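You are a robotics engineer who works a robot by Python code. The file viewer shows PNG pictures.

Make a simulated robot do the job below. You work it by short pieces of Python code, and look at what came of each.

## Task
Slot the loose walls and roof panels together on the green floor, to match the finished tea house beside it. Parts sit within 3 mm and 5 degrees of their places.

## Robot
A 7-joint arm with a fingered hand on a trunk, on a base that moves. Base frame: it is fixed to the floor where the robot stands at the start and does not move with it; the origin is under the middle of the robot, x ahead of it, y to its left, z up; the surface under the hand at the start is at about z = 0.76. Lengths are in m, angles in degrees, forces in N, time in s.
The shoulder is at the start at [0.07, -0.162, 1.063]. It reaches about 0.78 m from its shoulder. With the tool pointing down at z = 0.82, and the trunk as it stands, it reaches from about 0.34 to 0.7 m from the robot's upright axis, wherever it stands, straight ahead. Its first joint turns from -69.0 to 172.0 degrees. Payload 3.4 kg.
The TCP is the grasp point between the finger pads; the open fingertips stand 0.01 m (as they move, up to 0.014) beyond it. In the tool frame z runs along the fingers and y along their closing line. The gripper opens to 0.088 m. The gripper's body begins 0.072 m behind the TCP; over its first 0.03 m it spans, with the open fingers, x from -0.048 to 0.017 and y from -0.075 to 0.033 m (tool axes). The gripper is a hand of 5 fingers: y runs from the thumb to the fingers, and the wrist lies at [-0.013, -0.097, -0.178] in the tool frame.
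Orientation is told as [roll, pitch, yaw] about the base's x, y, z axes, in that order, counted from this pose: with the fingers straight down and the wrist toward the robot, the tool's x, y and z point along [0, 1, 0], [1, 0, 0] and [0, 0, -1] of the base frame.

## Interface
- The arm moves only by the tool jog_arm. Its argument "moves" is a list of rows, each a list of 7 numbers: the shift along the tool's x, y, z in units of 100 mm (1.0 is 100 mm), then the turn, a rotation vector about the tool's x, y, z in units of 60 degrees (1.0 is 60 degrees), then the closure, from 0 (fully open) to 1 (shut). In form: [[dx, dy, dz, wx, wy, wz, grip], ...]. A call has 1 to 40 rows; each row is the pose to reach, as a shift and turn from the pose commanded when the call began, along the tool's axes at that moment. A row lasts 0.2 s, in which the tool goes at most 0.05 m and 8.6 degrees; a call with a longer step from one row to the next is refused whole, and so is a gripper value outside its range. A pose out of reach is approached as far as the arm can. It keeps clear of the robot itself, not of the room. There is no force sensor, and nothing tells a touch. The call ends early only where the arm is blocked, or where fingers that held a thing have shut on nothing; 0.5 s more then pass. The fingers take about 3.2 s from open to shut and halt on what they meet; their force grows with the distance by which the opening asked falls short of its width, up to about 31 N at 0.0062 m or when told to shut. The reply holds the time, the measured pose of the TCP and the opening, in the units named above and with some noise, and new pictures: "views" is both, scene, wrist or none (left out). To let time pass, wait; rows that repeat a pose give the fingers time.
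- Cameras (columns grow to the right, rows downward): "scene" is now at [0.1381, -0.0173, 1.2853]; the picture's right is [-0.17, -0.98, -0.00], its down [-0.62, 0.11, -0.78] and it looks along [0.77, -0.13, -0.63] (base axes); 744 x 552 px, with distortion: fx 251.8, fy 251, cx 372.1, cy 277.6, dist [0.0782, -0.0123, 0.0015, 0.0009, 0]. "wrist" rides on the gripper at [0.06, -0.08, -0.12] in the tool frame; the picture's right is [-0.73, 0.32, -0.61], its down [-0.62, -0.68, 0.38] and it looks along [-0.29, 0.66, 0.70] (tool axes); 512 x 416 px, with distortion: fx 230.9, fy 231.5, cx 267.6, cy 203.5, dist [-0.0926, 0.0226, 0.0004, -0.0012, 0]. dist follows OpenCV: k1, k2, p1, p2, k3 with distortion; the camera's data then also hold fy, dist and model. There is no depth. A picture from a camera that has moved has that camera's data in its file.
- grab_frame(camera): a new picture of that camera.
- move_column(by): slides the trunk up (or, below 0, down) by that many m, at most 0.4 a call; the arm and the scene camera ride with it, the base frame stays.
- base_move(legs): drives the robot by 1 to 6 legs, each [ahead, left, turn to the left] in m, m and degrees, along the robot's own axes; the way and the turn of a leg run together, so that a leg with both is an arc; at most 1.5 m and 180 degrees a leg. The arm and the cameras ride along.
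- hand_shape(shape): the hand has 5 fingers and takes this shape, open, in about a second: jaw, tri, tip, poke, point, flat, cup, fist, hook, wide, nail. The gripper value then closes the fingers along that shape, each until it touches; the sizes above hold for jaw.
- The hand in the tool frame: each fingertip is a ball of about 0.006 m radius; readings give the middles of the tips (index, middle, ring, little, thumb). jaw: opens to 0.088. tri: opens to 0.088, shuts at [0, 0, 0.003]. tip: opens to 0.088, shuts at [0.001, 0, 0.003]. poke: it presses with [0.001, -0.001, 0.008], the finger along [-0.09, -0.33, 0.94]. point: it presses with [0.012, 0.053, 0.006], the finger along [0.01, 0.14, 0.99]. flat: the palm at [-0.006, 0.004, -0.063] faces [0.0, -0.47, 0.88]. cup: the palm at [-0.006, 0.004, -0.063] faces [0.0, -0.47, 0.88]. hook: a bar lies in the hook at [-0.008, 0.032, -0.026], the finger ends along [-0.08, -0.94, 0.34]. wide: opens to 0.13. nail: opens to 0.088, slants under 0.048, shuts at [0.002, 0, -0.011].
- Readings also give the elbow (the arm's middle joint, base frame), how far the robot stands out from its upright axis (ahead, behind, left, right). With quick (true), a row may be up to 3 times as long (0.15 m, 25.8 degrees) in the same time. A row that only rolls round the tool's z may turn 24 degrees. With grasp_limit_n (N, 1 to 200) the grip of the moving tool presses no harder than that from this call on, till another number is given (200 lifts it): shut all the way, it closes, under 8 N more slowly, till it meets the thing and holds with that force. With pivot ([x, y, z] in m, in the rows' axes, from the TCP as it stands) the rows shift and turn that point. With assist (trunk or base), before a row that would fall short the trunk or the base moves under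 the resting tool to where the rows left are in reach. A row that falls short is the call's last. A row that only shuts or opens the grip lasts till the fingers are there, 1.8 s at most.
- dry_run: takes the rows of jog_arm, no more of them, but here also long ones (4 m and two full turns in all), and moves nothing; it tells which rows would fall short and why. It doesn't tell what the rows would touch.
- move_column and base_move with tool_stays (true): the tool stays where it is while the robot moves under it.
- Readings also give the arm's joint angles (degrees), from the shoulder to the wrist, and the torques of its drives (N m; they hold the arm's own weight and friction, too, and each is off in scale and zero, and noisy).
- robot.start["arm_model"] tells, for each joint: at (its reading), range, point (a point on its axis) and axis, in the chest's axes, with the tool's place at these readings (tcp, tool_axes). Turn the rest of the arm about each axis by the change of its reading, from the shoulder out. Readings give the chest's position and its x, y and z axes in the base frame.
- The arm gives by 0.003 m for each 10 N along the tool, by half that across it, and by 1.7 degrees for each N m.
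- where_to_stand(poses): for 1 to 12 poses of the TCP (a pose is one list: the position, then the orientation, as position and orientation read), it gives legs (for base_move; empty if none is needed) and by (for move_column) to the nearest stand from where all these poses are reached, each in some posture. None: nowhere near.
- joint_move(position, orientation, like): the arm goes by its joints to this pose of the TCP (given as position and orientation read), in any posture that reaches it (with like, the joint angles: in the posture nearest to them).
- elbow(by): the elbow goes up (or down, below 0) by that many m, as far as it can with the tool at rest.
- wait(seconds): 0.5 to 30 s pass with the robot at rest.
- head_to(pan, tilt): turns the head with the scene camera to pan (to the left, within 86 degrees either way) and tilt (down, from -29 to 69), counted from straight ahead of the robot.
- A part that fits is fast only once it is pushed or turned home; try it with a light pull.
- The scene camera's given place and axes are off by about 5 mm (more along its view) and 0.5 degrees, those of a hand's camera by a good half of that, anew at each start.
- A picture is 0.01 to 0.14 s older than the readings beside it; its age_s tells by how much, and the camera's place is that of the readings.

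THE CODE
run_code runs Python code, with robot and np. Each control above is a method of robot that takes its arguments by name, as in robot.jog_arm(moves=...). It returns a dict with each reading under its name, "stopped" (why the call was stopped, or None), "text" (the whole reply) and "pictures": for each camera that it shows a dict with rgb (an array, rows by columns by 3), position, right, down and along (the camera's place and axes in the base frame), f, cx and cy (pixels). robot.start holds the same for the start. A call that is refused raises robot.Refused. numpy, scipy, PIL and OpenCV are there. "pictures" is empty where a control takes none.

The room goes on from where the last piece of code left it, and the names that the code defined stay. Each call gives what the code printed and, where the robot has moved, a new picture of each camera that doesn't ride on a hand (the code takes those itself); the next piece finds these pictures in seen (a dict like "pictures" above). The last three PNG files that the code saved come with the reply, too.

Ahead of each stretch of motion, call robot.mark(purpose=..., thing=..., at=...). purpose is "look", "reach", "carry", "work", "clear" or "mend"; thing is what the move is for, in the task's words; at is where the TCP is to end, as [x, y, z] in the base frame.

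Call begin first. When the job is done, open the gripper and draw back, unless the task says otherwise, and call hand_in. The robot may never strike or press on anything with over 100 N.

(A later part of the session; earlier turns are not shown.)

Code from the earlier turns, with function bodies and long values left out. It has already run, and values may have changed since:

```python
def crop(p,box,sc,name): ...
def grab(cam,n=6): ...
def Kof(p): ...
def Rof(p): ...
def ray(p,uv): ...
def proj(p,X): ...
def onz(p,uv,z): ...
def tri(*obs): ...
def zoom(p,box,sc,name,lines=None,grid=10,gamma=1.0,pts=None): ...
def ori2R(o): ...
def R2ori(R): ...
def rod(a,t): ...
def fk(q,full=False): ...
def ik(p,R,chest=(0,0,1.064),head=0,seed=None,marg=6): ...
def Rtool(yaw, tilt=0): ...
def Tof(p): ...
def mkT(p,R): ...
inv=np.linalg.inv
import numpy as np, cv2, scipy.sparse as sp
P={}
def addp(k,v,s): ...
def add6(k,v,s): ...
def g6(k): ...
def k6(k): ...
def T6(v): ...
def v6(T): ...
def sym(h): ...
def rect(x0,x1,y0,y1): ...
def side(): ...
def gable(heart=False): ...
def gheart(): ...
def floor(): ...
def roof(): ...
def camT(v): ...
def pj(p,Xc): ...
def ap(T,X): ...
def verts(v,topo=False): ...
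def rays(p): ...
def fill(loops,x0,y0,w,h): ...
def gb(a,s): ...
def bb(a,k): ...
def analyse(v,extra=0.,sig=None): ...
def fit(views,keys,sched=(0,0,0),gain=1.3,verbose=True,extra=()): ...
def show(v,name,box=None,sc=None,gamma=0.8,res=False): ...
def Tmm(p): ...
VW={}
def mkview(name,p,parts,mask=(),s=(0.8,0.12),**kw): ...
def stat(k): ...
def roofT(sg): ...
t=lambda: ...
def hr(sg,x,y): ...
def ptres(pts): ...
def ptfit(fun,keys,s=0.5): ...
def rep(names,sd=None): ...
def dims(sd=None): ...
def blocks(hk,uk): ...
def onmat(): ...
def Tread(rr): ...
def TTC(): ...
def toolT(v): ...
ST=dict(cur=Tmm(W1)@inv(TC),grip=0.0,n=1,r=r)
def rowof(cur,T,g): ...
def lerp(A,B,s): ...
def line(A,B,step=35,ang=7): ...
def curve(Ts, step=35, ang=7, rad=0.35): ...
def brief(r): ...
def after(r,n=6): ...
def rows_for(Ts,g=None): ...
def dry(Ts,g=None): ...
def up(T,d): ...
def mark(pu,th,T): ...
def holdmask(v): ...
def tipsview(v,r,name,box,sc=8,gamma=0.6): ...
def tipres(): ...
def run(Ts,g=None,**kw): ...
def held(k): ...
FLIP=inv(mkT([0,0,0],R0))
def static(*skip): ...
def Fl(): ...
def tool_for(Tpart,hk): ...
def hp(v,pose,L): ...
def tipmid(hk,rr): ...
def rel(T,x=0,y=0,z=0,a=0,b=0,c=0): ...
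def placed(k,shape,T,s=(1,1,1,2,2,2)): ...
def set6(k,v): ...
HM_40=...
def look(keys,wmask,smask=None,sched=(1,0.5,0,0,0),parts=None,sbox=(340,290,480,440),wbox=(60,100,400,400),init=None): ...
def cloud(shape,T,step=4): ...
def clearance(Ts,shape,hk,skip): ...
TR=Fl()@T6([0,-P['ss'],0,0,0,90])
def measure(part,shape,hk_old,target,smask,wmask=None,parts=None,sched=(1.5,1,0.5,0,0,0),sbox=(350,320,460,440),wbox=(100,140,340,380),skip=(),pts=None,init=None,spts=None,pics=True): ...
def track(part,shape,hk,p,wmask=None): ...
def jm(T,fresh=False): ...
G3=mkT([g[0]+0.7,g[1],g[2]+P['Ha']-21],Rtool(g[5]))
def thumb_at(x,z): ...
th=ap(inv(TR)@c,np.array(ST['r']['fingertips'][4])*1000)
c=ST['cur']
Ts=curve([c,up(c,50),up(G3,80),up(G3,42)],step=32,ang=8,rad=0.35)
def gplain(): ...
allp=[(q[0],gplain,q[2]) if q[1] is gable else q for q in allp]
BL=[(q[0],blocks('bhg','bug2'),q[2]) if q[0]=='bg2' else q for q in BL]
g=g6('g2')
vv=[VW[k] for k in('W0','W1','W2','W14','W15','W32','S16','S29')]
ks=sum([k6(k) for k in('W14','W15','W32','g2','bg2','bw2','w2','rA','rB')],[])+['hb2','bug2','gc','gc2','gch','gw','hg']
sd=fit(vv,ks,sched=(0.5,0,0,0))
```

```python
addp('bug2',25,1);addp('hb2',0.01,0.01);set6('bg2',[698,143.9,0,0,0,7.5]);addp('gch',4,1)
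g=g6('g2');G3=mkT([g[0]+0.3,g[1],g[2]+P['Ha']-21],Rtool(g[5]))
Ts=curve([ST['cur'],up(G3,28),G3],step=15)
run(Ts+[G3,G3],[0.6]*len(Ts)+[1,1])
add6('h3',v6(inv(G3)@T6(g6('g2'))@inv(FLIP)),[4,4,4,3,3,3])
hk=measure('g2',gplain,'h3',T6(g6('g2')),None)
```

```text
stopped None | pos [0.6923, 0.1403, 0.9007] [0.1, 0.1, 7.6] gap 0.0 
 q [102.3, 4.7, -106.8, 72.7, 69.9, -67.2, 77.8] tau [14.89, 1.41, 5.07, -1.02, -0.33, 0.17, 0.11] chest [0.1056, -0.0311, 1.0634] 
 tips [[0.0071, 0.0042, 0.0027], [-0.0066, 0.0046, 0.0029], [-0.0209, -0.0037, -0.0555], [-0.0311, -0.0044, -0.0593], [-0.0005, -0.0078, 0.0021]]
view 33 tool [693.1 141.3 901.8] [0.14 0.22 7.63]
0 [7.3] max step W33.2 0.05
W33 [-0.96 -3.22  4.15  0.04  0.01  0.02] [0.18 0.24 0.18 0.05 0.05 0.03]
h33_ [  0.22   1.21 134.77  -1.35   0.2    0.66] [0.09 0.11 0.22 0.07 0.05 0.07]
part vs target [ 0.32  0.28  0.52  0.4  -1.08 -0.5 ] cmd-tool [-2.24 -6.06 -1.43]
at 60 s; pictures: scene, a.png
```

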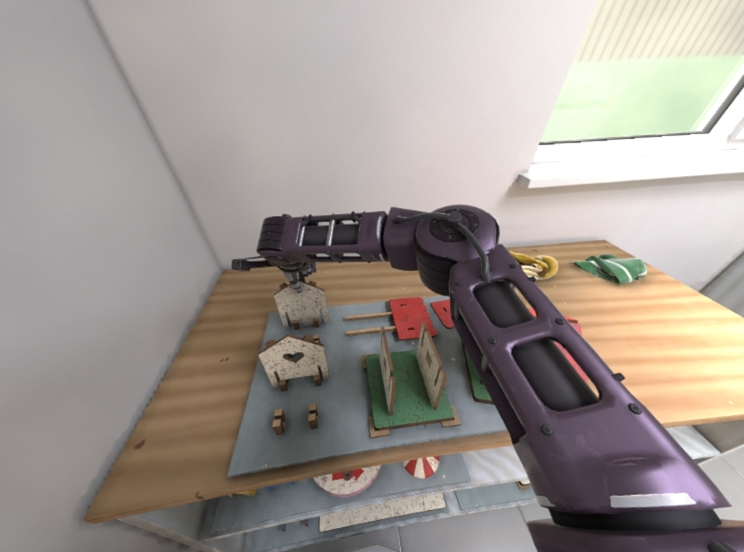

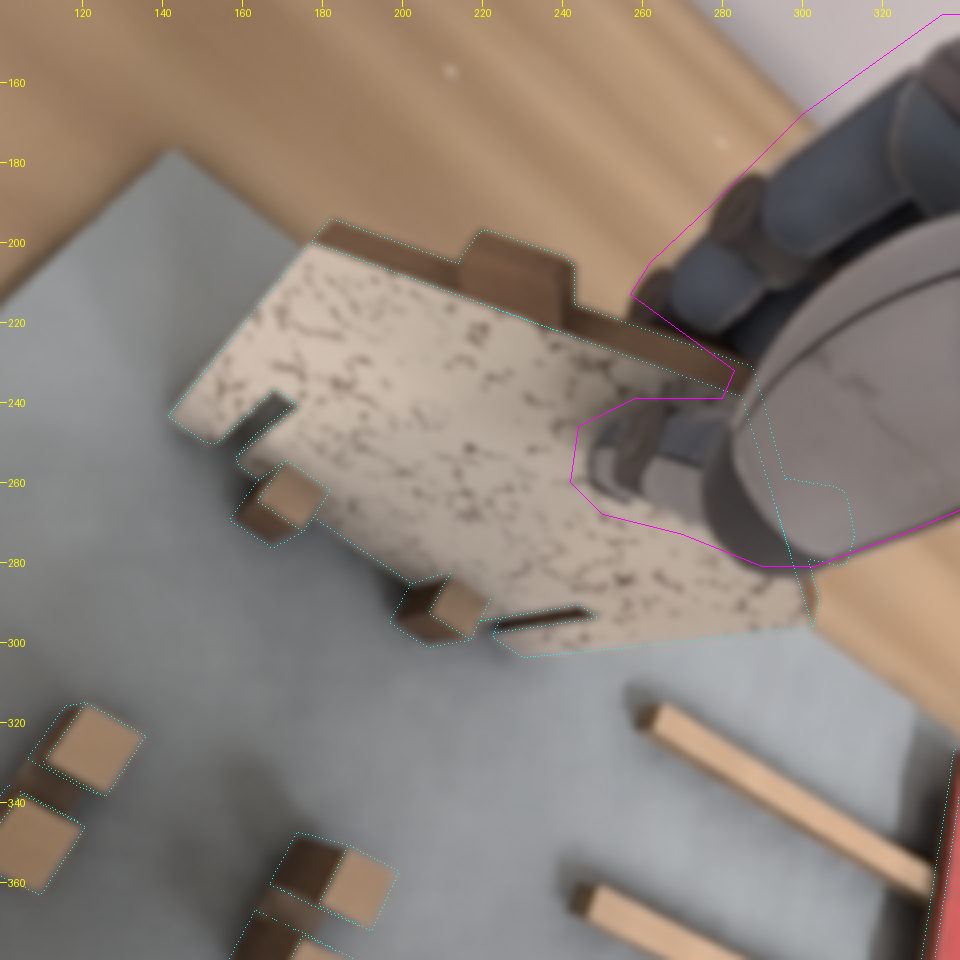

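```python
TF=Fl()@T6([P['gs']-0.2,-0.1,0,0,0,0]);TN=Fl()@T6([-P['gs']-0.2,-0.1,0,0,0,0])
H=tool_for(up(TF,P['Hs']+16),hk);c=ST['cur']
Ts=line(c,up(c,30),15)+curve([up(c,30),up(c,175),up(H,25),H],step=32,rad=0.4)
clearance(Ts,gplain,hk,['g2']);dry(Ts)
for T in(H,tool_for(TF,hk),tool_for(up(TN,P['Hs']+30),hk),tool_for(TN,hk)):
    for h in(1.063,1.12,1.18):
        q,e=ik(T[:3,3]/1000,T[:3,:3],(0.105,-0.033,h),9.8,seed=ST['r']['joint angles']);print(h,np.round(q),round(e,1))
```

```text
[(0, 'bg2'), (4, 'bg2'), (35, 'bg2'), (66, 'bg2'), (97, 'bg2'), (125, 'bg2'), (134, 'gh'), (117, 'gh'), (97, 'pL'), (76, 'pL'), (61, 'pL'), (49, 'pL'), (41, 'pL'), (37, 'pL'), (16, 'pR')]
every row is in reach
fingertips at the last pose, as now bent (base frame): [[0.566, -0.087, 1.046], [0.568, -0.101, 1.046], [0.563, -0.116, 1.104], [0.564, -0.126, 1.108], [0.555, -0.096, 1.047]]
1.063 [ 139.   49. -114.  122.   90.  -75.   73.] 0.0
1.12 [ 128.   51. -111.  128.   79.  -75.   79.] 0.0
1.18 [ 118.   52. -112.  132.   67.  -74.   85.] 0.0
1.063 [ 115.   52. -113.  132.   63.  -73.   87.] 0.0
1.12 [ 105.   52. -114.  132.   52.  -72.   91.] 0.0
1.18 [  95.   51. -116.  130.   40.  -70.   95.] 0.0
1.063 [ 156.   51. -119.  136.  100.  -75.   80.] 0.0
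1.12 [ 144.   52. -117.  138.   91.  -75.   84.] 22.6
1.18 [ 129.   52. -115.  138.   79.  -75.   88.] 43.1
1.063 [ 122.   52. -115.  138.   72.  -75.   90.] 49.1
1.12 [ 107.   51. -116.  138.   56.  -75.   95.] 51.4
1.18 [  94.   51. -120.  138.   38.  -75.  102.] 39.7
at 60 s; pictures: scene
```

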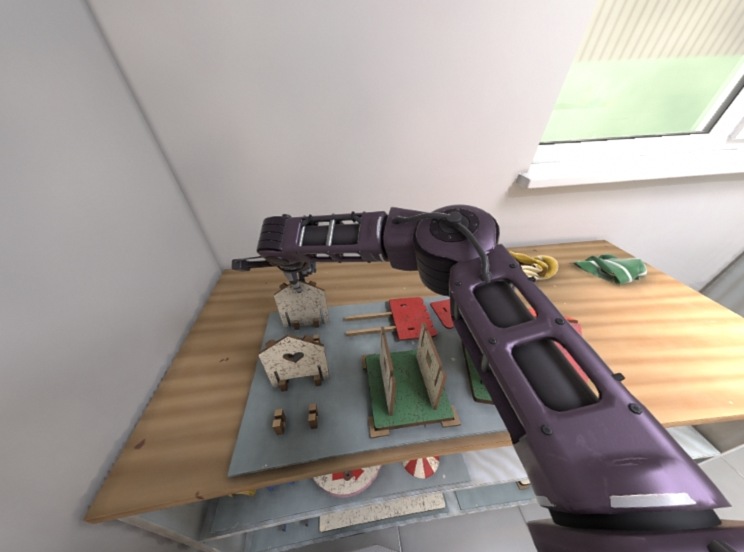

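```python
mark('carry','plain gable wall',tool_for(TF,hk))
run(Ts)
zoom(ST['W'],(60,160,360,400),4,'a.png',grid=20,gamma=0.8)
zoom(ST['S'],(330,230,490,440),5,'b.png',gamma=0.8)
track('g2',gplain,hk,ST['W'])
```

```text
stopped None | pos [0.5631, -0.0935, 1.0485] [-0.2, 1.4, 7.7] gap 0.0 
 q [147.0, 46.3, -122.5, 123.4, 92.9, -69.5, 73.8] tau [8.91, -3.61, 4.24, -3.33, -0.43, 0.21, 0.11] chest [0.1065, -0.0331, 1.0636] 
 tips [[0.0071, 0.0042, 0.0027], [-0.0083, 0.005, 0.0035], [-0.0209, -0.0037, -0.0555], [-0.0318, -0.0056, -0.06], [-0.0005, -0.0078, 0.0021]]
view 34 tool [ 561.7  -93.7 1049.4] [-0.21  1.32  7.75]
[  1.82  -7.22 134.8    2.52   0.77   2.96] 9.9
at 63 s; pictures: scene, a.png, b.png
```

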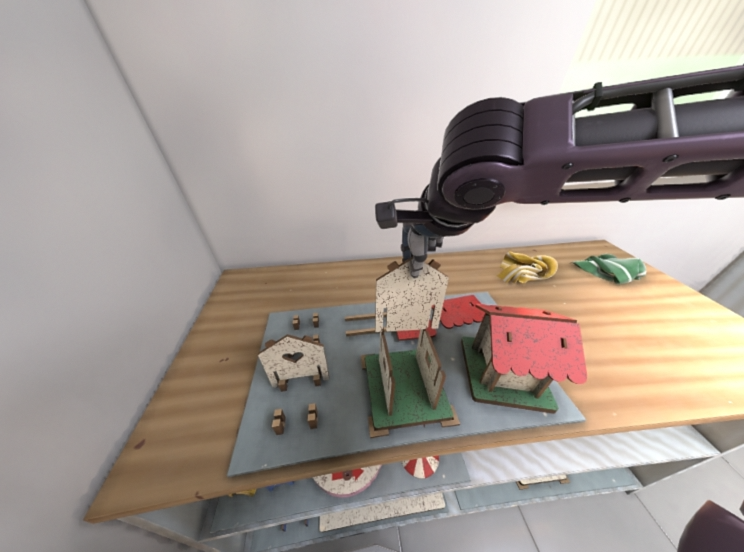

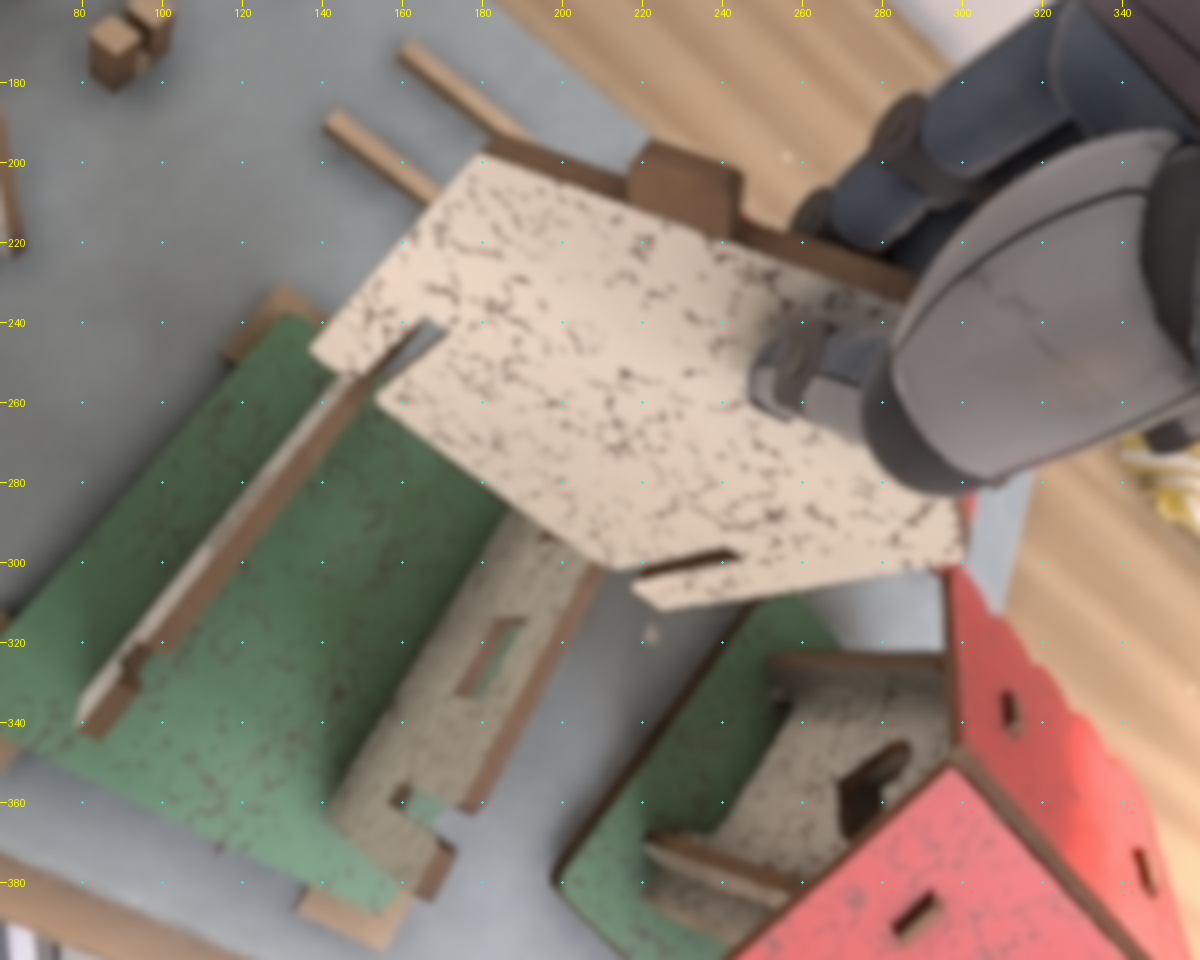

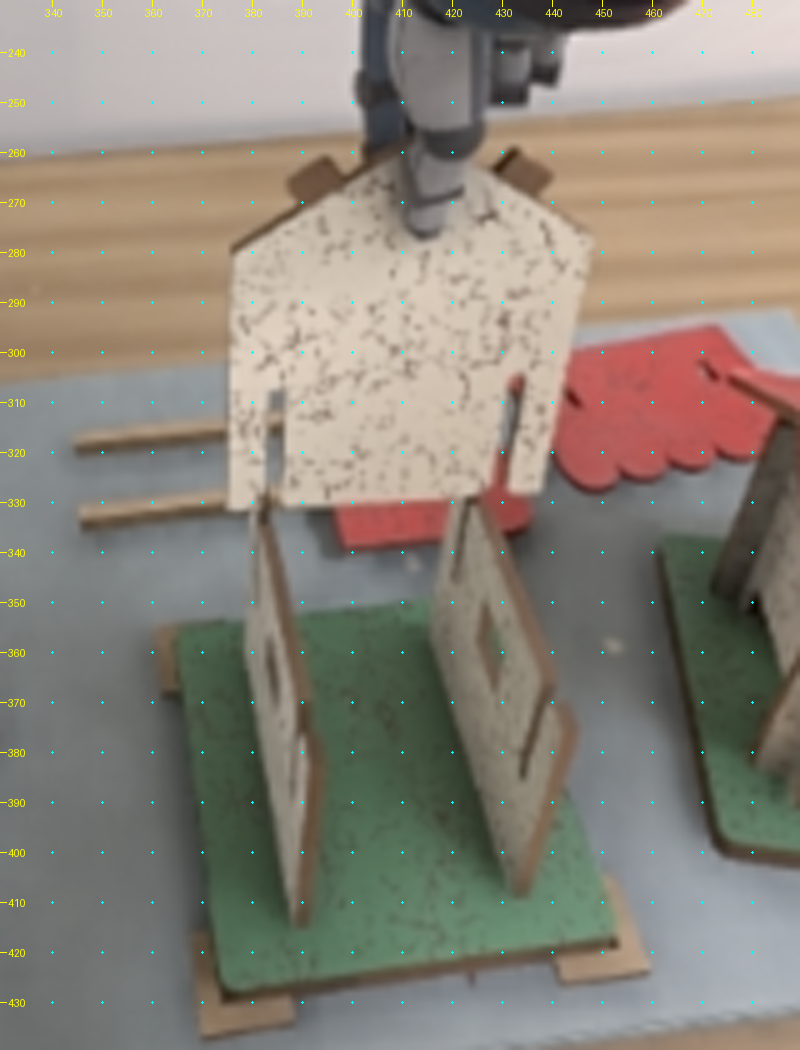

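```python
SM_G=[(398,200),(398,264),(407,268),(409,281),(422,281),(430,258),(445,252),(480,230),(480,200)]
hk=measure('g2',gplain,'hT',TF,SM_G,init=[0,-1.6,-1],pics=False)
n=ST['n'];vv=[VW['W%d'%n],VW['S%d'%n]]
ks=sum([k6(k) for k in('W%d'%n,'S%d'%n,hk,'pL','pR')],[])+['gc','gc2','gch','gw']
sd=fit(vv,ks,sched=(0,0,0,0),gain=1.2);rep(['pL','pR',hk],sd);print({k:(round(P[k],2),round(sd[k],2)) for k in ks if '.' not in k})
ST['cur']=toolT(vv[0]);print(v6(inv(TF)@held(hk)(vv[0])))
def mouths(hk,sx):
    v=VW['W%d'%ST['n']];Tg=inv(held(hk)(v))
    for k,s in(('pL',1),('pR',-1)):
        X=ap(Tg@Fl()@T6(g6(k)),np.array([0,-sx*P['gs'],P['Hs']]));print(k,'wall slot mouth in gable frame',np.round(X-[0,s*P['ss'],0],2))
mouths(hk,1)
show(vv[0],'a.png',box=(60,180,320,400),sc=4);show(vv[1],'b.png',box=(360,250,470,420),sc=6)
```

```text
0 [6.7, 8.5] max step W34.2 0.01
W34 [ 2.69 -0.96  0.47  0.08 -0.05  0.03] [0.09 0.08 0.06 0.01 0.02 0.01]
S34 [ 0.92 -0.54  0.71  0.01 -0.03  0.03] [0.18 0.19 0.11 0.02 0.02 0.01]
h34_ [  1.83  -7.19 134.9    2.54   0.79   2.97] [0.05 0.04 0.1  0.03 0.03 0.04]
part vs target [-13.52   0.18 136.4    0.59   3.81  -2.51] cmd-tool [ 1.14 -1.42 -2.49]
0 [6.7, 8.5] max step pL.2 0.52
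0 [6.6, 8.5] max step gch 0.2
0 [6.5, 8.5] max step pR.1 0.09
0 [6.6, 8.5] max step pR.1 0.07
pL [-0.78 43.21  0.15  0.18 -0.34 89.76] [0.43 0.07 0.28 0.29 0.04 0.06]
pR [ -0.29 -43.47   0.18   0.06   0.4   89.99] [0.22 0.11 0.24 0.14 0.06 0.1 ]
h34_ [  1.83  -7.18 134.95   2.54   0.79   2.98] [0.05 0.04 0.1  0.03 0.03 0.04]
{'gc': (np.float64(2.24), np.float64(0.68)), 'gc2': (np.float64(2.26), np.float64(0.61)), 'gch': (np.float64(4.55), np.float64(0.72)), 'gw': (np.float64(5.86), np.float64(0.08))}
[-13.5328   0.3205 136.4243   0.5777   3.8259  -2.5341]
pL wall slot mouth in gable frame [ 12.72  -0.09 -19.21]
pR wall slot mouth in gable frame [ 16.72   0.14 -17.97]
at 63 s; pictures: a.png, b.png
```

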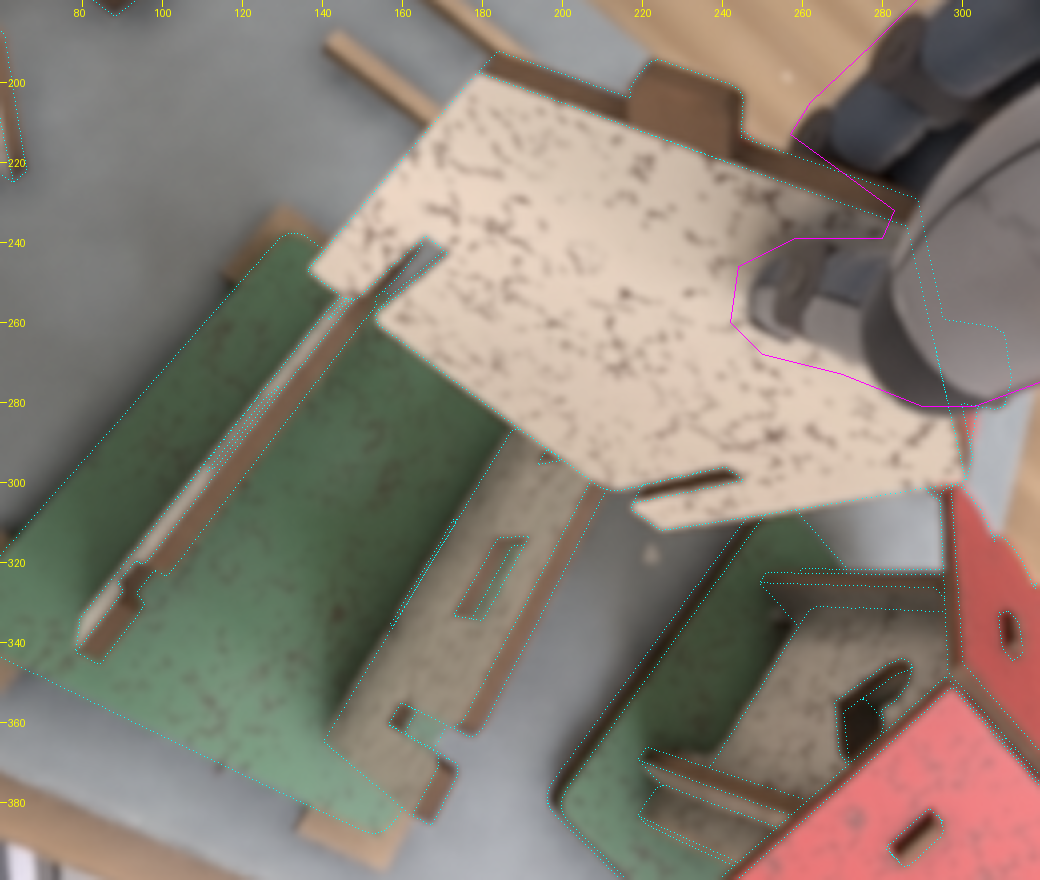

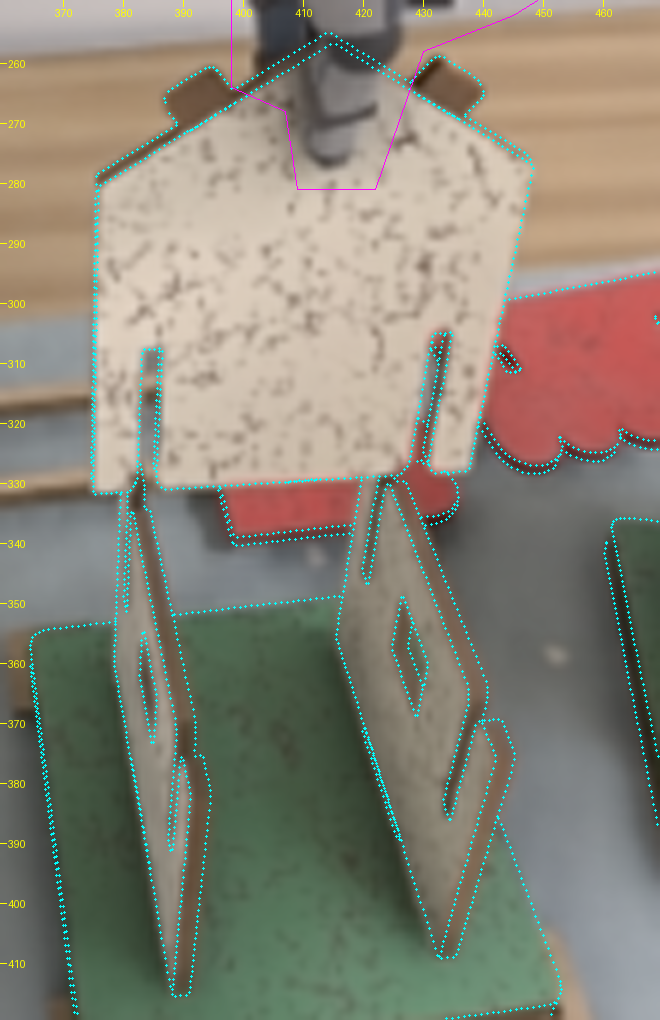

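```python
TF=Fl()@T6([P['gs']-0.3,-0.1,0,0,0,0])
run(line(ST['cur'],tool_for(up(TF,P['Hs']+3),hk),6,2))
track('g2',gplain,hk,ST['W'])
SM_G=[(396,200),(396,270),(405,276),(407,288),(422,288),(430,265),(445,258),(480,235),(480,200)]
hk=measure('g2',gplain,'hT',TF,SM_G,wbox=(60,180,320,400),sbox=(360,250,470,420));mouths(hk,1)
```

```text
stopped None | pos [0.5665, -0.0929, 1.0333] [-1.4, -2.8, 10.8] gap 0.0 
 q [145.2, 47.6, -123.5, 127.5, 84.8, -66.8, 76.3] tau [8.03, -3.13, 4.64, -2.47, -0.51, 0.22, 0.17] chest [0.1065, -0.0332, 1.0636] 
 tips [[0.0071, 0.0042, 0.0027], [-0.0083, 0.005, 0.0035], [-0.0209, -0.0037, -0.0555], [-0.0318, -0.0056, -0.06], [-0.0005, -0.0078, 0.0021]]
view 35 tool [ 566.5  -93.2 1033.2] [-1.34 -2.55 10.63]
[  1.88  -7.85 134.77   2.82   0.81   3.07] 10.2
0 [6.6, 8.4] max step S35.1 0.02
W35 [ 2.51 -2.64  0.36 -0.26 -0.2   0.01] [0.07 0.07 0.05 0.01 0.01 0.01]
S35 [ 0.35 -0.51  0.67  0.   -0.01  0.01] [0.19 0.19 0.11 0.02 0.02 0.01]
h35_ [  1.74  -7.63 134.93   2.74   0.73   3.19] [0.05 0.05 0.11 0.03 0.03 0.04]
part vs target [ -0.64  -1.67 120.05  -0.42   0.43  -0.04] cmd-tool [ 0.72 -1.18 -2.8 ]
pL wall slot mouth in gable frame [ 0.51  1.57 -2.89]
pR wall slot mouth in gable frame [ 0.82  1.7  -3.39]
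at 64 s; pictures: scene, a.png, b.png
```

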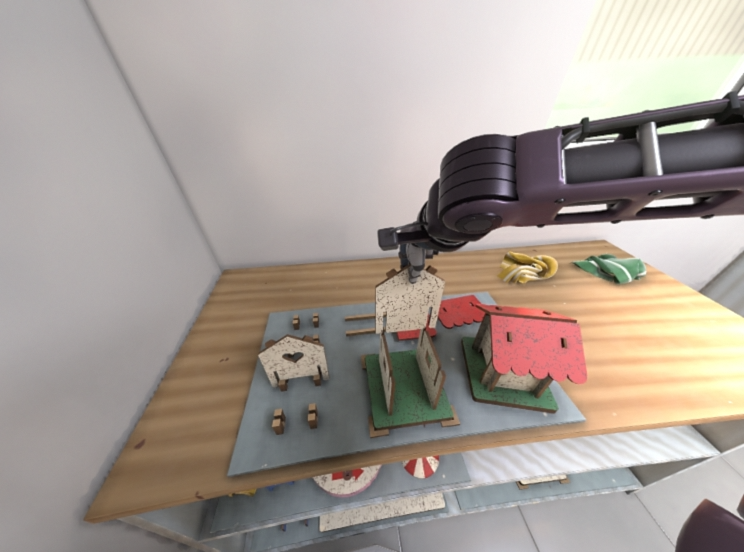

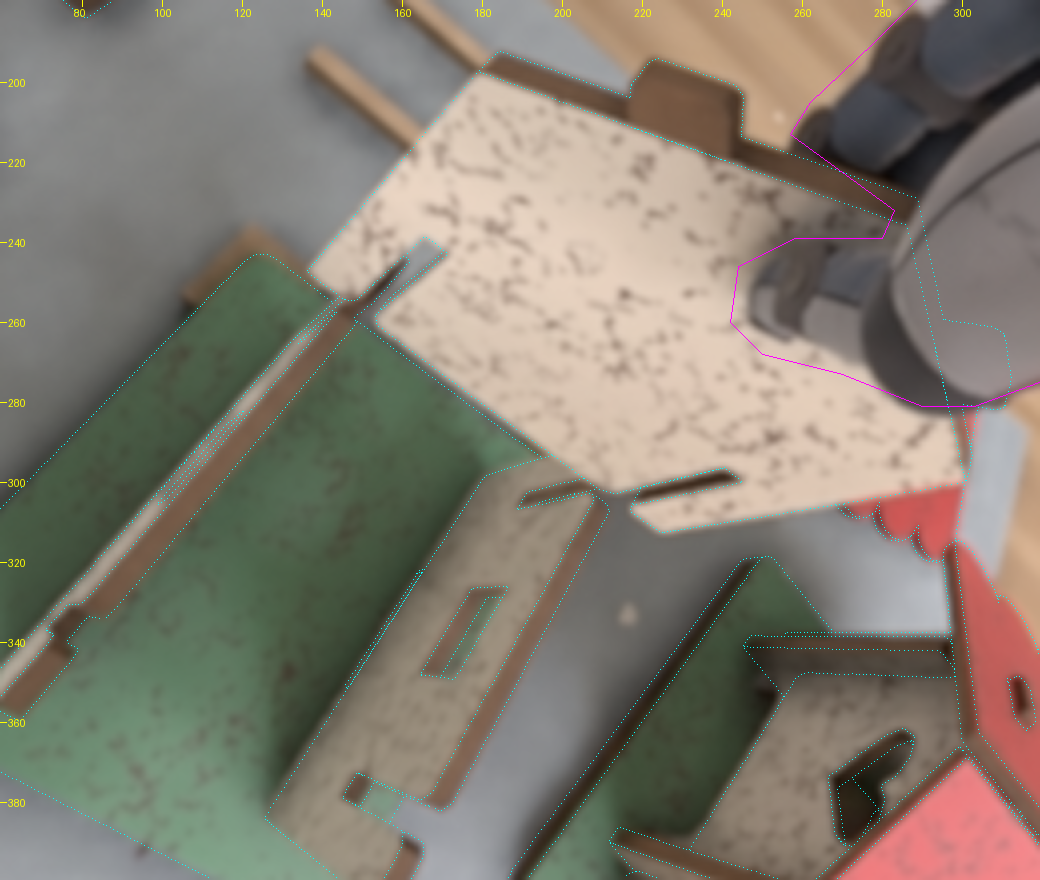

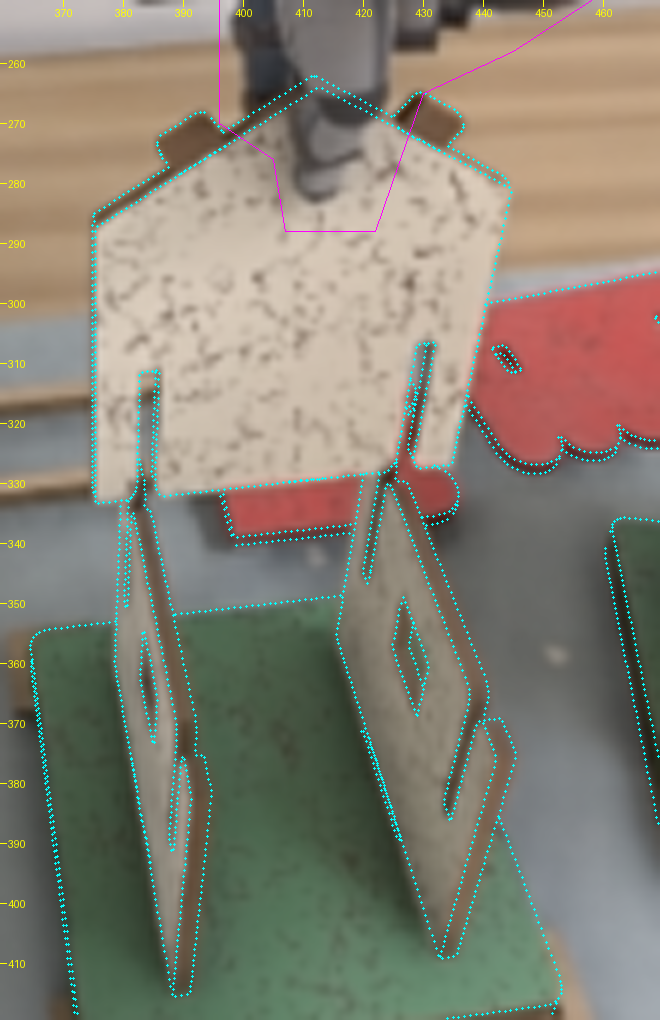

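```python
def gmask(dx=0):
    # mask of the hand in the scene picture, from a rough hand shape
    T=ST['cur'];X=np.array([[x,y,z] for x,y,z,r in[(0,-8,4,11),(0,-25,-25,18),(0,-45,-70,32),(-12,0,-70,45),(-13,-70,-130,52),(-13,-97,-178,62)] for x,y,z in np.array([x,y,z])+r*np.r_[np.eye(3),-np.eye(3),np.array([[a,b,c] for a in(1,-1) for b in(1,-1) for c in(1,-1)])*0.58]]).reshape(6,-1,3)
    C=inv(Tmm(ST['S'])@T6(g6('scene')))@T;m=np.zeros((552,744),np.uint8)
    cam=np.array([60,-85,-128])+24*np.array([[a,b,c] for a in(1,-1) for b in(1,-1) for c in(1,-1)])*0.8
    for A in [np.r_[X[i],X[i+1]] for i in range(5)]+[np.r_[cam,[[-13,-70,-130]]]]:
        cv2.fillConvexPoly(m,cv2.convexHull(pj(ST['S'],ap(C,A)).astype(np.int32)),1)
    return [tuple(p) for p in max(cv2.findContours(m,cv2.RETR_EXTERNAL,cv2.CHAIN_APPROX_SIMPLE)[0],key=len)[:,0]]
run([tool_for(up(TF,z),hk) for z in(119,116,113,110)])
hk=measure('g2',gplain,hk,TF,gmask(),pics=False);mouths(hk,1)
e=v6(inv(TF)@held(hk)(VW['W%d'%ST['n']]))
if abs(e[2]-110)<1.2 and abs(e[0])<2 and abs(e[5])<2.5:
    run([tool_for(up(TF,z),hk) for z in(104,96,88,80,72,65)])
    hk=measure('g2',gplain,hk,TF,gmask(),wbox=(60,180,320,400),sbox=(360,250,470,420));mouths(hk,1)
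```

```text
stopped None | pos [0.5666, -0.0926, 1.0243] [-0.8, -2.8, 10.9] gap 0.0 
 q [144.0, 48.1, -123.9, 128.7, 82.8, -66.0, 78.0] tau [8.31, -3.2, 4.36, -2.36, -0.55, 0.18, 0.12] chest [0.1065, -0.0331, 1.0636] 
 tips [[0.0071, 0.0042, 0.0027], [-0.0083, 0.005, 0.0035], [-0.0209, -0.0037, -0.0555], [-0.0318, -0.0056, -0.06], [-0.0005, -0.0078, 0.0021]]
view 36 tool [ 566.8  -92.6 1025.1] [-0.59 -2.64 10.77]
0 [6.7, 8.3] max step W36.1 0.01
W36 [ 0.56 -1.75  0.89 -0.01  0.09 -0.04] [0.06 0.07 0.05 0.01 0.01 0.01]
S36 [ 0.45 -0.45  0.58  0.01 -0.02  0.01] [0.2  0.19 0.11 0.02 0.02 0.01]
h36_ [  1.48  -7.64 134.88   2.73   0.6    3.26] [0.05 0.06 0.12 0.03 0.03 0.05]
part vs target [  0.69   0.53 110.65   0.07   0.02   0.15] cmd-tool [ 0.07 -1.65 -3.4 ]
pL wall slot mouth in gable frame [-0.71 -0.65  6.13]
pR wall slot mouth in gable frame [-0.67 -0.52  6.35]
stopped None | pos [0.5658, -0.0917, 0.9783] [-0.8, -3.2, 10.2] gap 0.0 
 q [139.1, 48.2, -127.5, 133.4, 72.0, -64.1, 86.6] tau [8.6, -2.88, 4.31, -1.86, -0.53, 0.07, 0.13] chest [0.1065, -0.0331, 1.0637] 
 tips [[0.0071, 0.0042, 0.0027], [-0.0083, 0.005, 0.0035], [-0.0209, -0.0037, -0.0555], [-0.0318, -0.0056, -0.06], [-0.0005, -0.0078, 0.0021]]
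view 37 tool [566.  -92.7 978.7] [-0.71 -3.12 10.18]
0 [6.6, 8.0] max step h37_.0 0.03
W37 [ 0.95 -0.75  1.27  0.09 -0.04 -0.05] [0.05 0.05 0.03 0.01 0.01 0.01]
S37 [ 0.11 -0.68  0.72 -0.01  0.    0.  ] [0.22 0.2  0.12 0.02 0.02 0.01]
h37_ [  2.15  -8.67 134.54   3.16   0.89   3.22] [0.1  0.06 0.15 0.04 0.05 0.05]
part vs target [-0.37  0.59 64.04  0.37 -0.01 -0.29] cmd-tool [ 0.6  -1.76 -2.17]
pL wall slot mouth in gable frame [ 0.05 -0.37 52.52]
pR wall slot mouth in gable frame [ 0.73 -0.23 53.19]
at 67 s; pictures: scene, a.png, b.png
```

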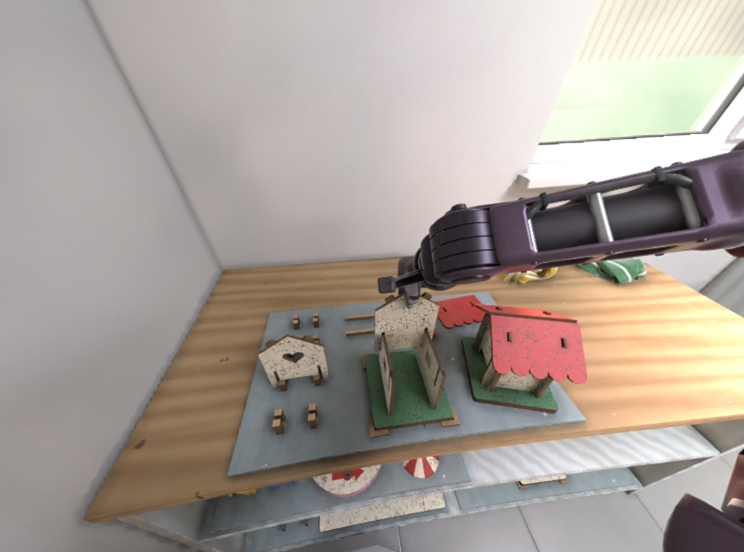

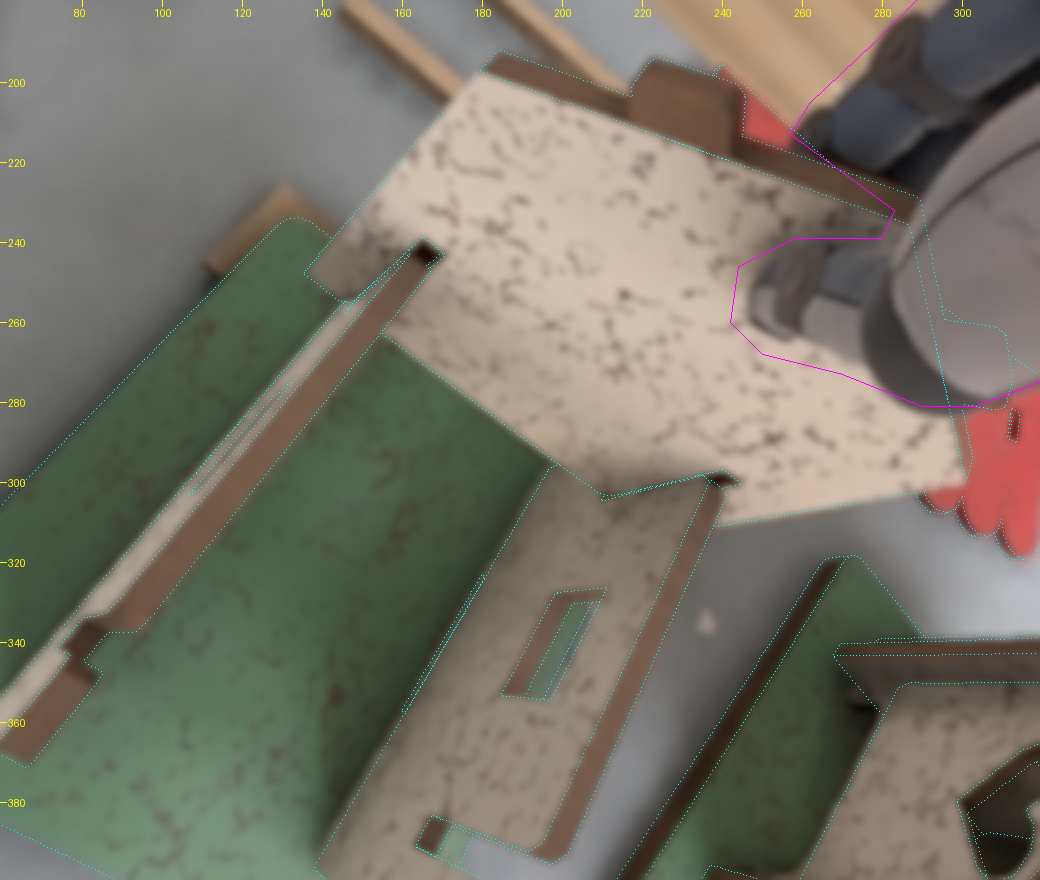

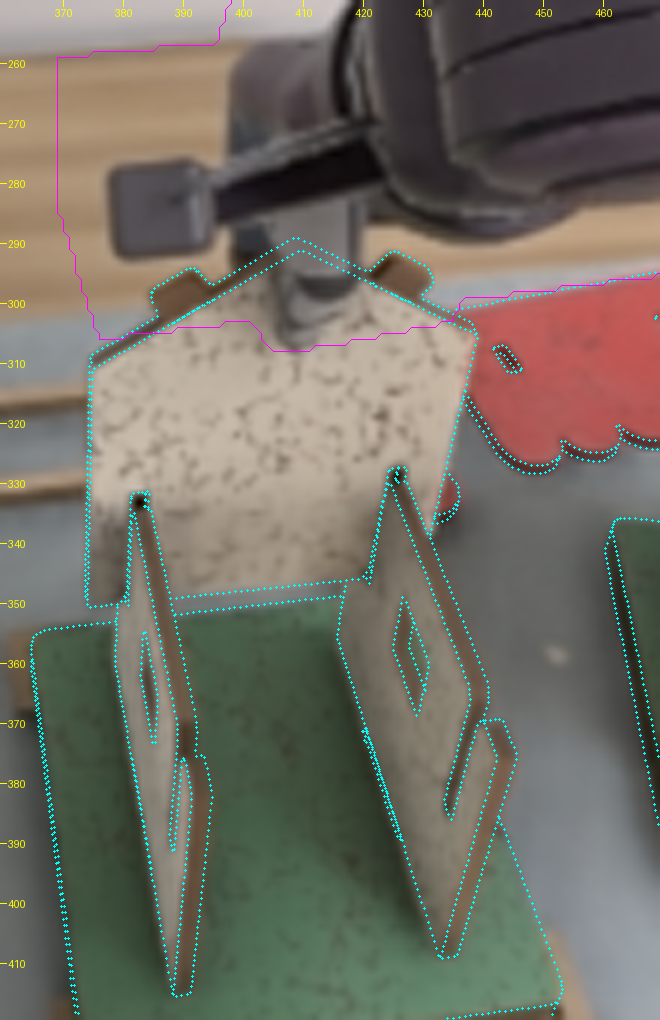

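```python
dry([tool_for(up(TF,z),hk) for z in(40,20,-3)])
mark('work','plain gable wall',tool_for(TF,hk))
run([tool_for(up(TF,z),hk) for z in(61,57.5,54,50)])
hk=measure('g2',gplain,hk,TF,gmask(),pics=False);mouths(hk,1)
e=v6(inv(TF)@held(hk)(VW['W%d'%ST['n']]))
if abs(e[2]-50)<1.3:
    run([tool_for(up(TF,z),hk) for z in(44,36,28,20,12,6,2)])
    hk=measure('g2',gplain,hk,TF,gmask(),wbox=(60,180,320,400),sbox=(360,250,470,420));mouths(hk,1)
```

```text
every row is in reach
fingertips at the last pose, as now bent (base frame): [[0.57, -0.085, 0.907], [0.572, -0.1, 0.908], [0.564, -0.113, 0.965], [0.564, -0.123, 0.97], [0.559, -0.094, 0.908]]
stopped None | pos [0.5654, -0.094, 0.9628] [-1.3, -3.1, 10.8] gap 0.0 
 q [136.8, 48.0, -128.1, 134.2, 68.7, -63.9, 88.1] tau [8.63, -3.43, 4.31, -1.88, -0.56, 0.0, 0.18] chest [0.1066, -0.0331, 1.0637] 
 tips [[0.0078, 0.004, 0.0034], [-0.0076, 0.0039, 0.0043], [-0.0209, -0.0037, -0.0555], [-0.0318, -0.0056, -0.06], [-0.0005, -0.0078, 0.0021]]
view 38 tool [567.  -92.1 964.4] [-1.12 -3.07 10.82]
0 [6.7, 7.8] max step S38.1 0.02
W38 [ 1.07 -0.1   0.95 -0.05 -0.04  0.01] [0.04 0.04 0.03 0.01 0.01 0.01]
S38 [ 0.39 -0.69  0.7  -0.02 -0.01  0.01] [0.23 0.21 0.12 0.02 0.02 0.01]
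h38_ [  3.17  -9.03 134.74   3.36   1.29   2.78] [0.12 0.07 0.17 0.04 0.06 0.06]
part vs target [-0.76  0.44 49.37  0.34  0.3   0.67] cmd-tool [ 0.66 -1.46 -1.78]
pL wall slot mouth in gable frame [ 0.78 -0.18 67.22]
pR wall slot mouth in gable frame [ 0.04 -0.05 67.83]
stopped None | pos [0.5653, -0.0931, 0.9173] [-1.5, -3.0, 10.3] gap 0.0 
 q [127.2, 48.1, -127.6, 136.1, 58.0, -66.2, 94.3] tau [9.14, -1.96, 4.41, -1.26, -0.58, -0.04, 0.15] chest [0.1064, -0.0324, 1.0627] 
 tips [[0.0078, 0.004, 0.0034], [-0.0076, 0.0039, 0.0043], [-0.0209, -0.0037, -0.0555], [-0.0318, -0.0056, -0.06], [-0.0005, -0.0078, 0.0021]]
view 39 tool [565.5 -92.6 917.7] [-1.64 -2.82 10.29]
0 [8.3, 8.0] max step h39_.1 0.07
W39 [ 0.28 -1.01  2.68  0.07 -0.09  0.03] [0.03 0.04 0.02 0.01 0.01 0.01]
S39 [ 0.62 -1.02  0.94 -0.06 -0.03  0.02] [0.25 0.26 0.14 0.03 0.02 0.01]
h39_ [  2.94  -8.52 134.71   3.18   1.25   2.36] [0.2  0.12 0.23 0.06 0.09 0.1 ]
part vs target [-0.51 -0.12  1.47 -0.17  0.29  0.62] cmd-tool [ 0.59 -2.29 -1.17]
pL wall slot mouth in gable frame [  0.26  -0.34 115.49]
pR wall slot mouth in gable frame [ -0.4   -0.21 115.35]
at 70 s; pictures: scene, a.png, b.png
```

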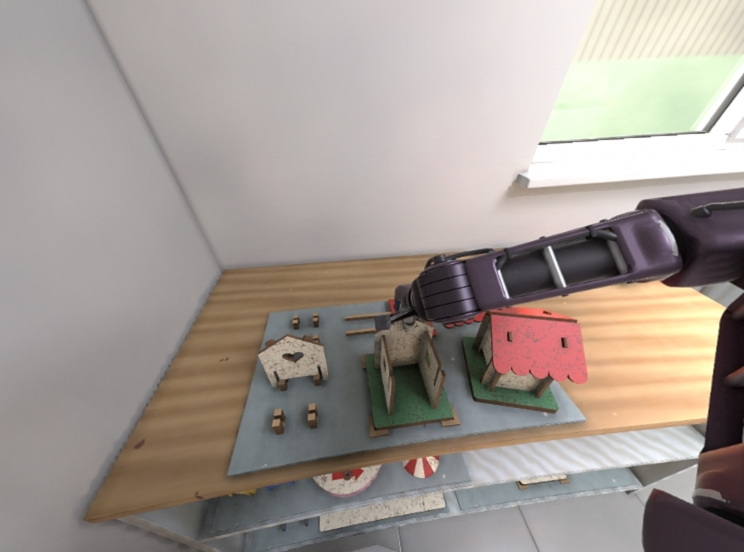

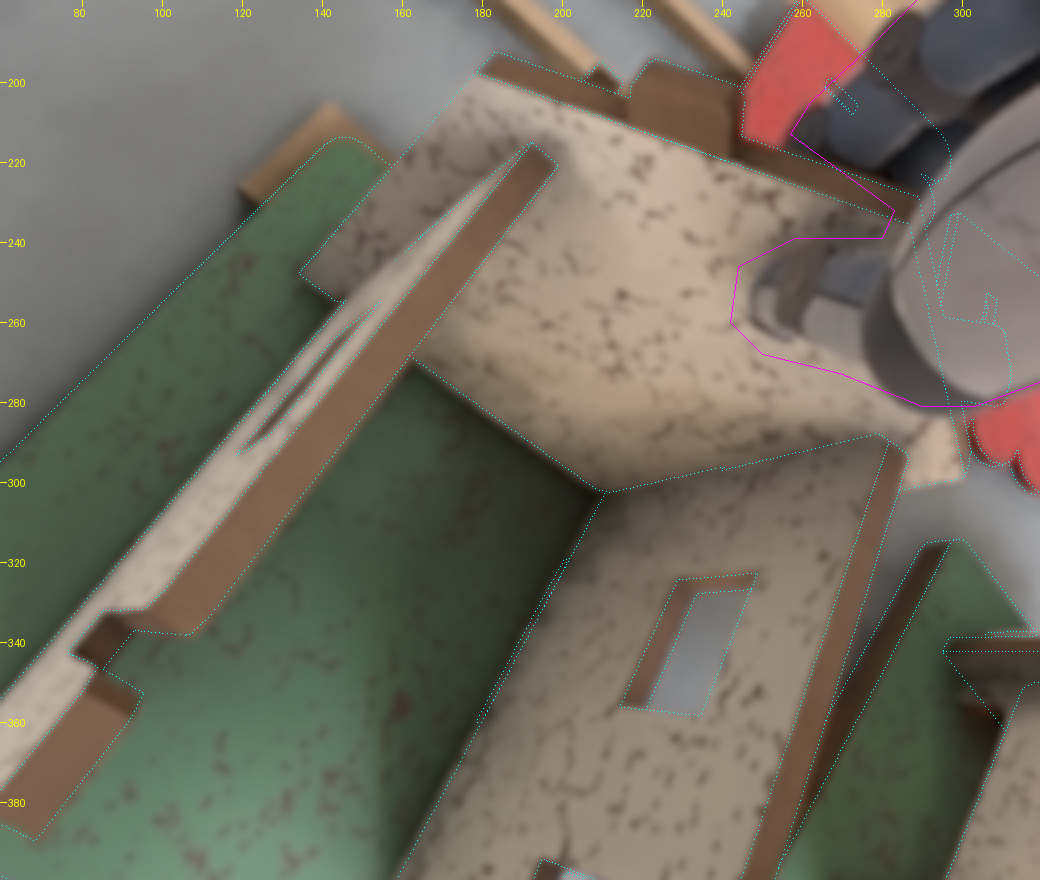

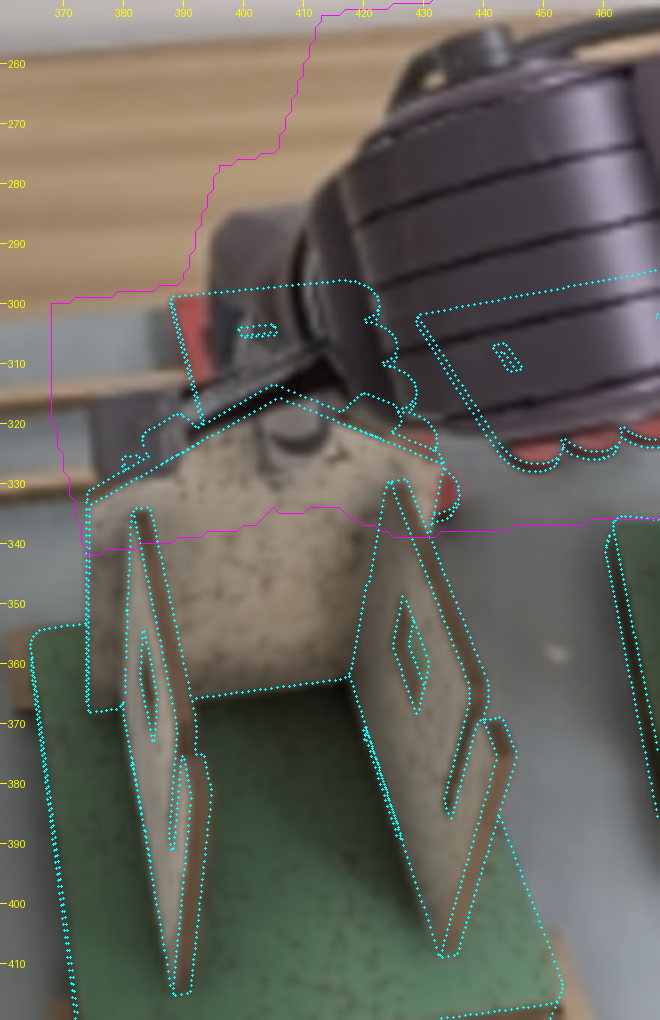

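```python
c=ST['cur']
run([up(c,-2),up(c,-4)])
hk=measure('g2',gplain,hk,TF,gmask(),pics=False)
allp=[q for q in allp if q[0]!='g2']+[placed('pF',gplain,TF,(1,1,1,1,1.5,1))]
c=ST['cur']
mark('clear','plain gable wall',up(c,60))
run([up(c,1.5),up(c,1.5),up(c,20),up(c,42),up(c,62)],[1,0.6,0.55,0.55,0.55])
look(['pF','pL','pR'],HM_40,gmask(),init=[1,-0.7,1.3])
```

```text
stopped None | pos [0.5668, -0.0917, 0.9152] [-1.6, -3.2, 10.3] gap 0.0 
 q [126.7, 48.1, -127.6, 136.0, 57.3, -66.2, 94.6] tau [7.33, -3.2, 3.41, -0.79, -0.13, 0.13, 0.15] chest [0.1052, -0.0336, 1.0627] 
 tips [[0.0078, 0.004, 0.0034], [-0.0074, 0.0031, 0.0027], [-0.0209, -0.0037, -0.0555], [-0.0318, -0.0056, -0.06], [-0.0005, -0.0078, 0.0021]]
view 40 tool [565.5 -91.7 915.1] [-1.55 -3.11 10.21]
0 [8.0, 8.2] max step h40_.1 0.35
W40 [ 1.18 -1.    2.69 -0.03 -0.12 -0.11] [0.03 0.04 0.02 0.01 0.01 0.01]
S40 [ 0.17 -0.96  1.1  -0.05  0.02  0.01] [0.25 0.27 0.14 0.03 0.02 0.01]
h40_ [  2.94  -7.74 134.08   2.78   1.32   2.37] [0.2  0.17 0.25 0.08 0.09 0.1 ]
part vs target [ 0.84 -0.03  0.05 -0.11 -0.25  0.58] cmd-tool [ 0.37 -2.4  -3.08]
stopped None | pos [0.5667, -0.093, 0.9744] [-1.6, -3.0, 10.3] gap 0.0395 
 q [135.8, 48.6, -124.1, 133.1, 71.5, -67.0, 85.8] tau [8.43, -3.35, 4.48, -2.32, -0.51, 0.09, 0.08] chest [0.1056, -0.0335, 1.0628] 
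 tips [[0.0079, 0.0247, 0.0028], [-0.0079, 0.026, 0.0038], [-0.0213, -0.0066, -0.0462], [-0.0317, -0.0072, -0.052], [0.0, -0.0264, 0.0015]]
view 41 tool [567.3 -92.2 975.8] [-1.6  -2.94 10.27]
0 [6.5, 7.8] max step pF.0 0.09
W41 [ 0.25 -0.14  1.47  0.01 -0.06  0.  ] [0.09 0.08 0.04 0.01 0.01 0.01]
S41 [ 0.3  -0.76  0.91 -0.03 -0.    0.01] [0.24 0.2  0.12 0.02 0.02 0.01]
pF [41.94  0.44 -0.07  0.23  0.19  0.43] [0.15 0.18 0.28 0.1  0.06 0.08]
pL [-0.31 43.06  0.04 -0.16 -0.27 89.83] [0.19 0.06 0.24 0.13 0.03 0.04]
pR [  0.18 -43.52   0.3   -0.11   0.51  90.14] [0.16 0.11 0.22 0.11 0.05 0.1 ]
tool [568.45 -92.41 974.97] [-1.55 -2.9  10.3 ] cmd-tool [-0.01 -1.64 -1.73]
at 74 s; pictures: scene, a.png, b.png
```

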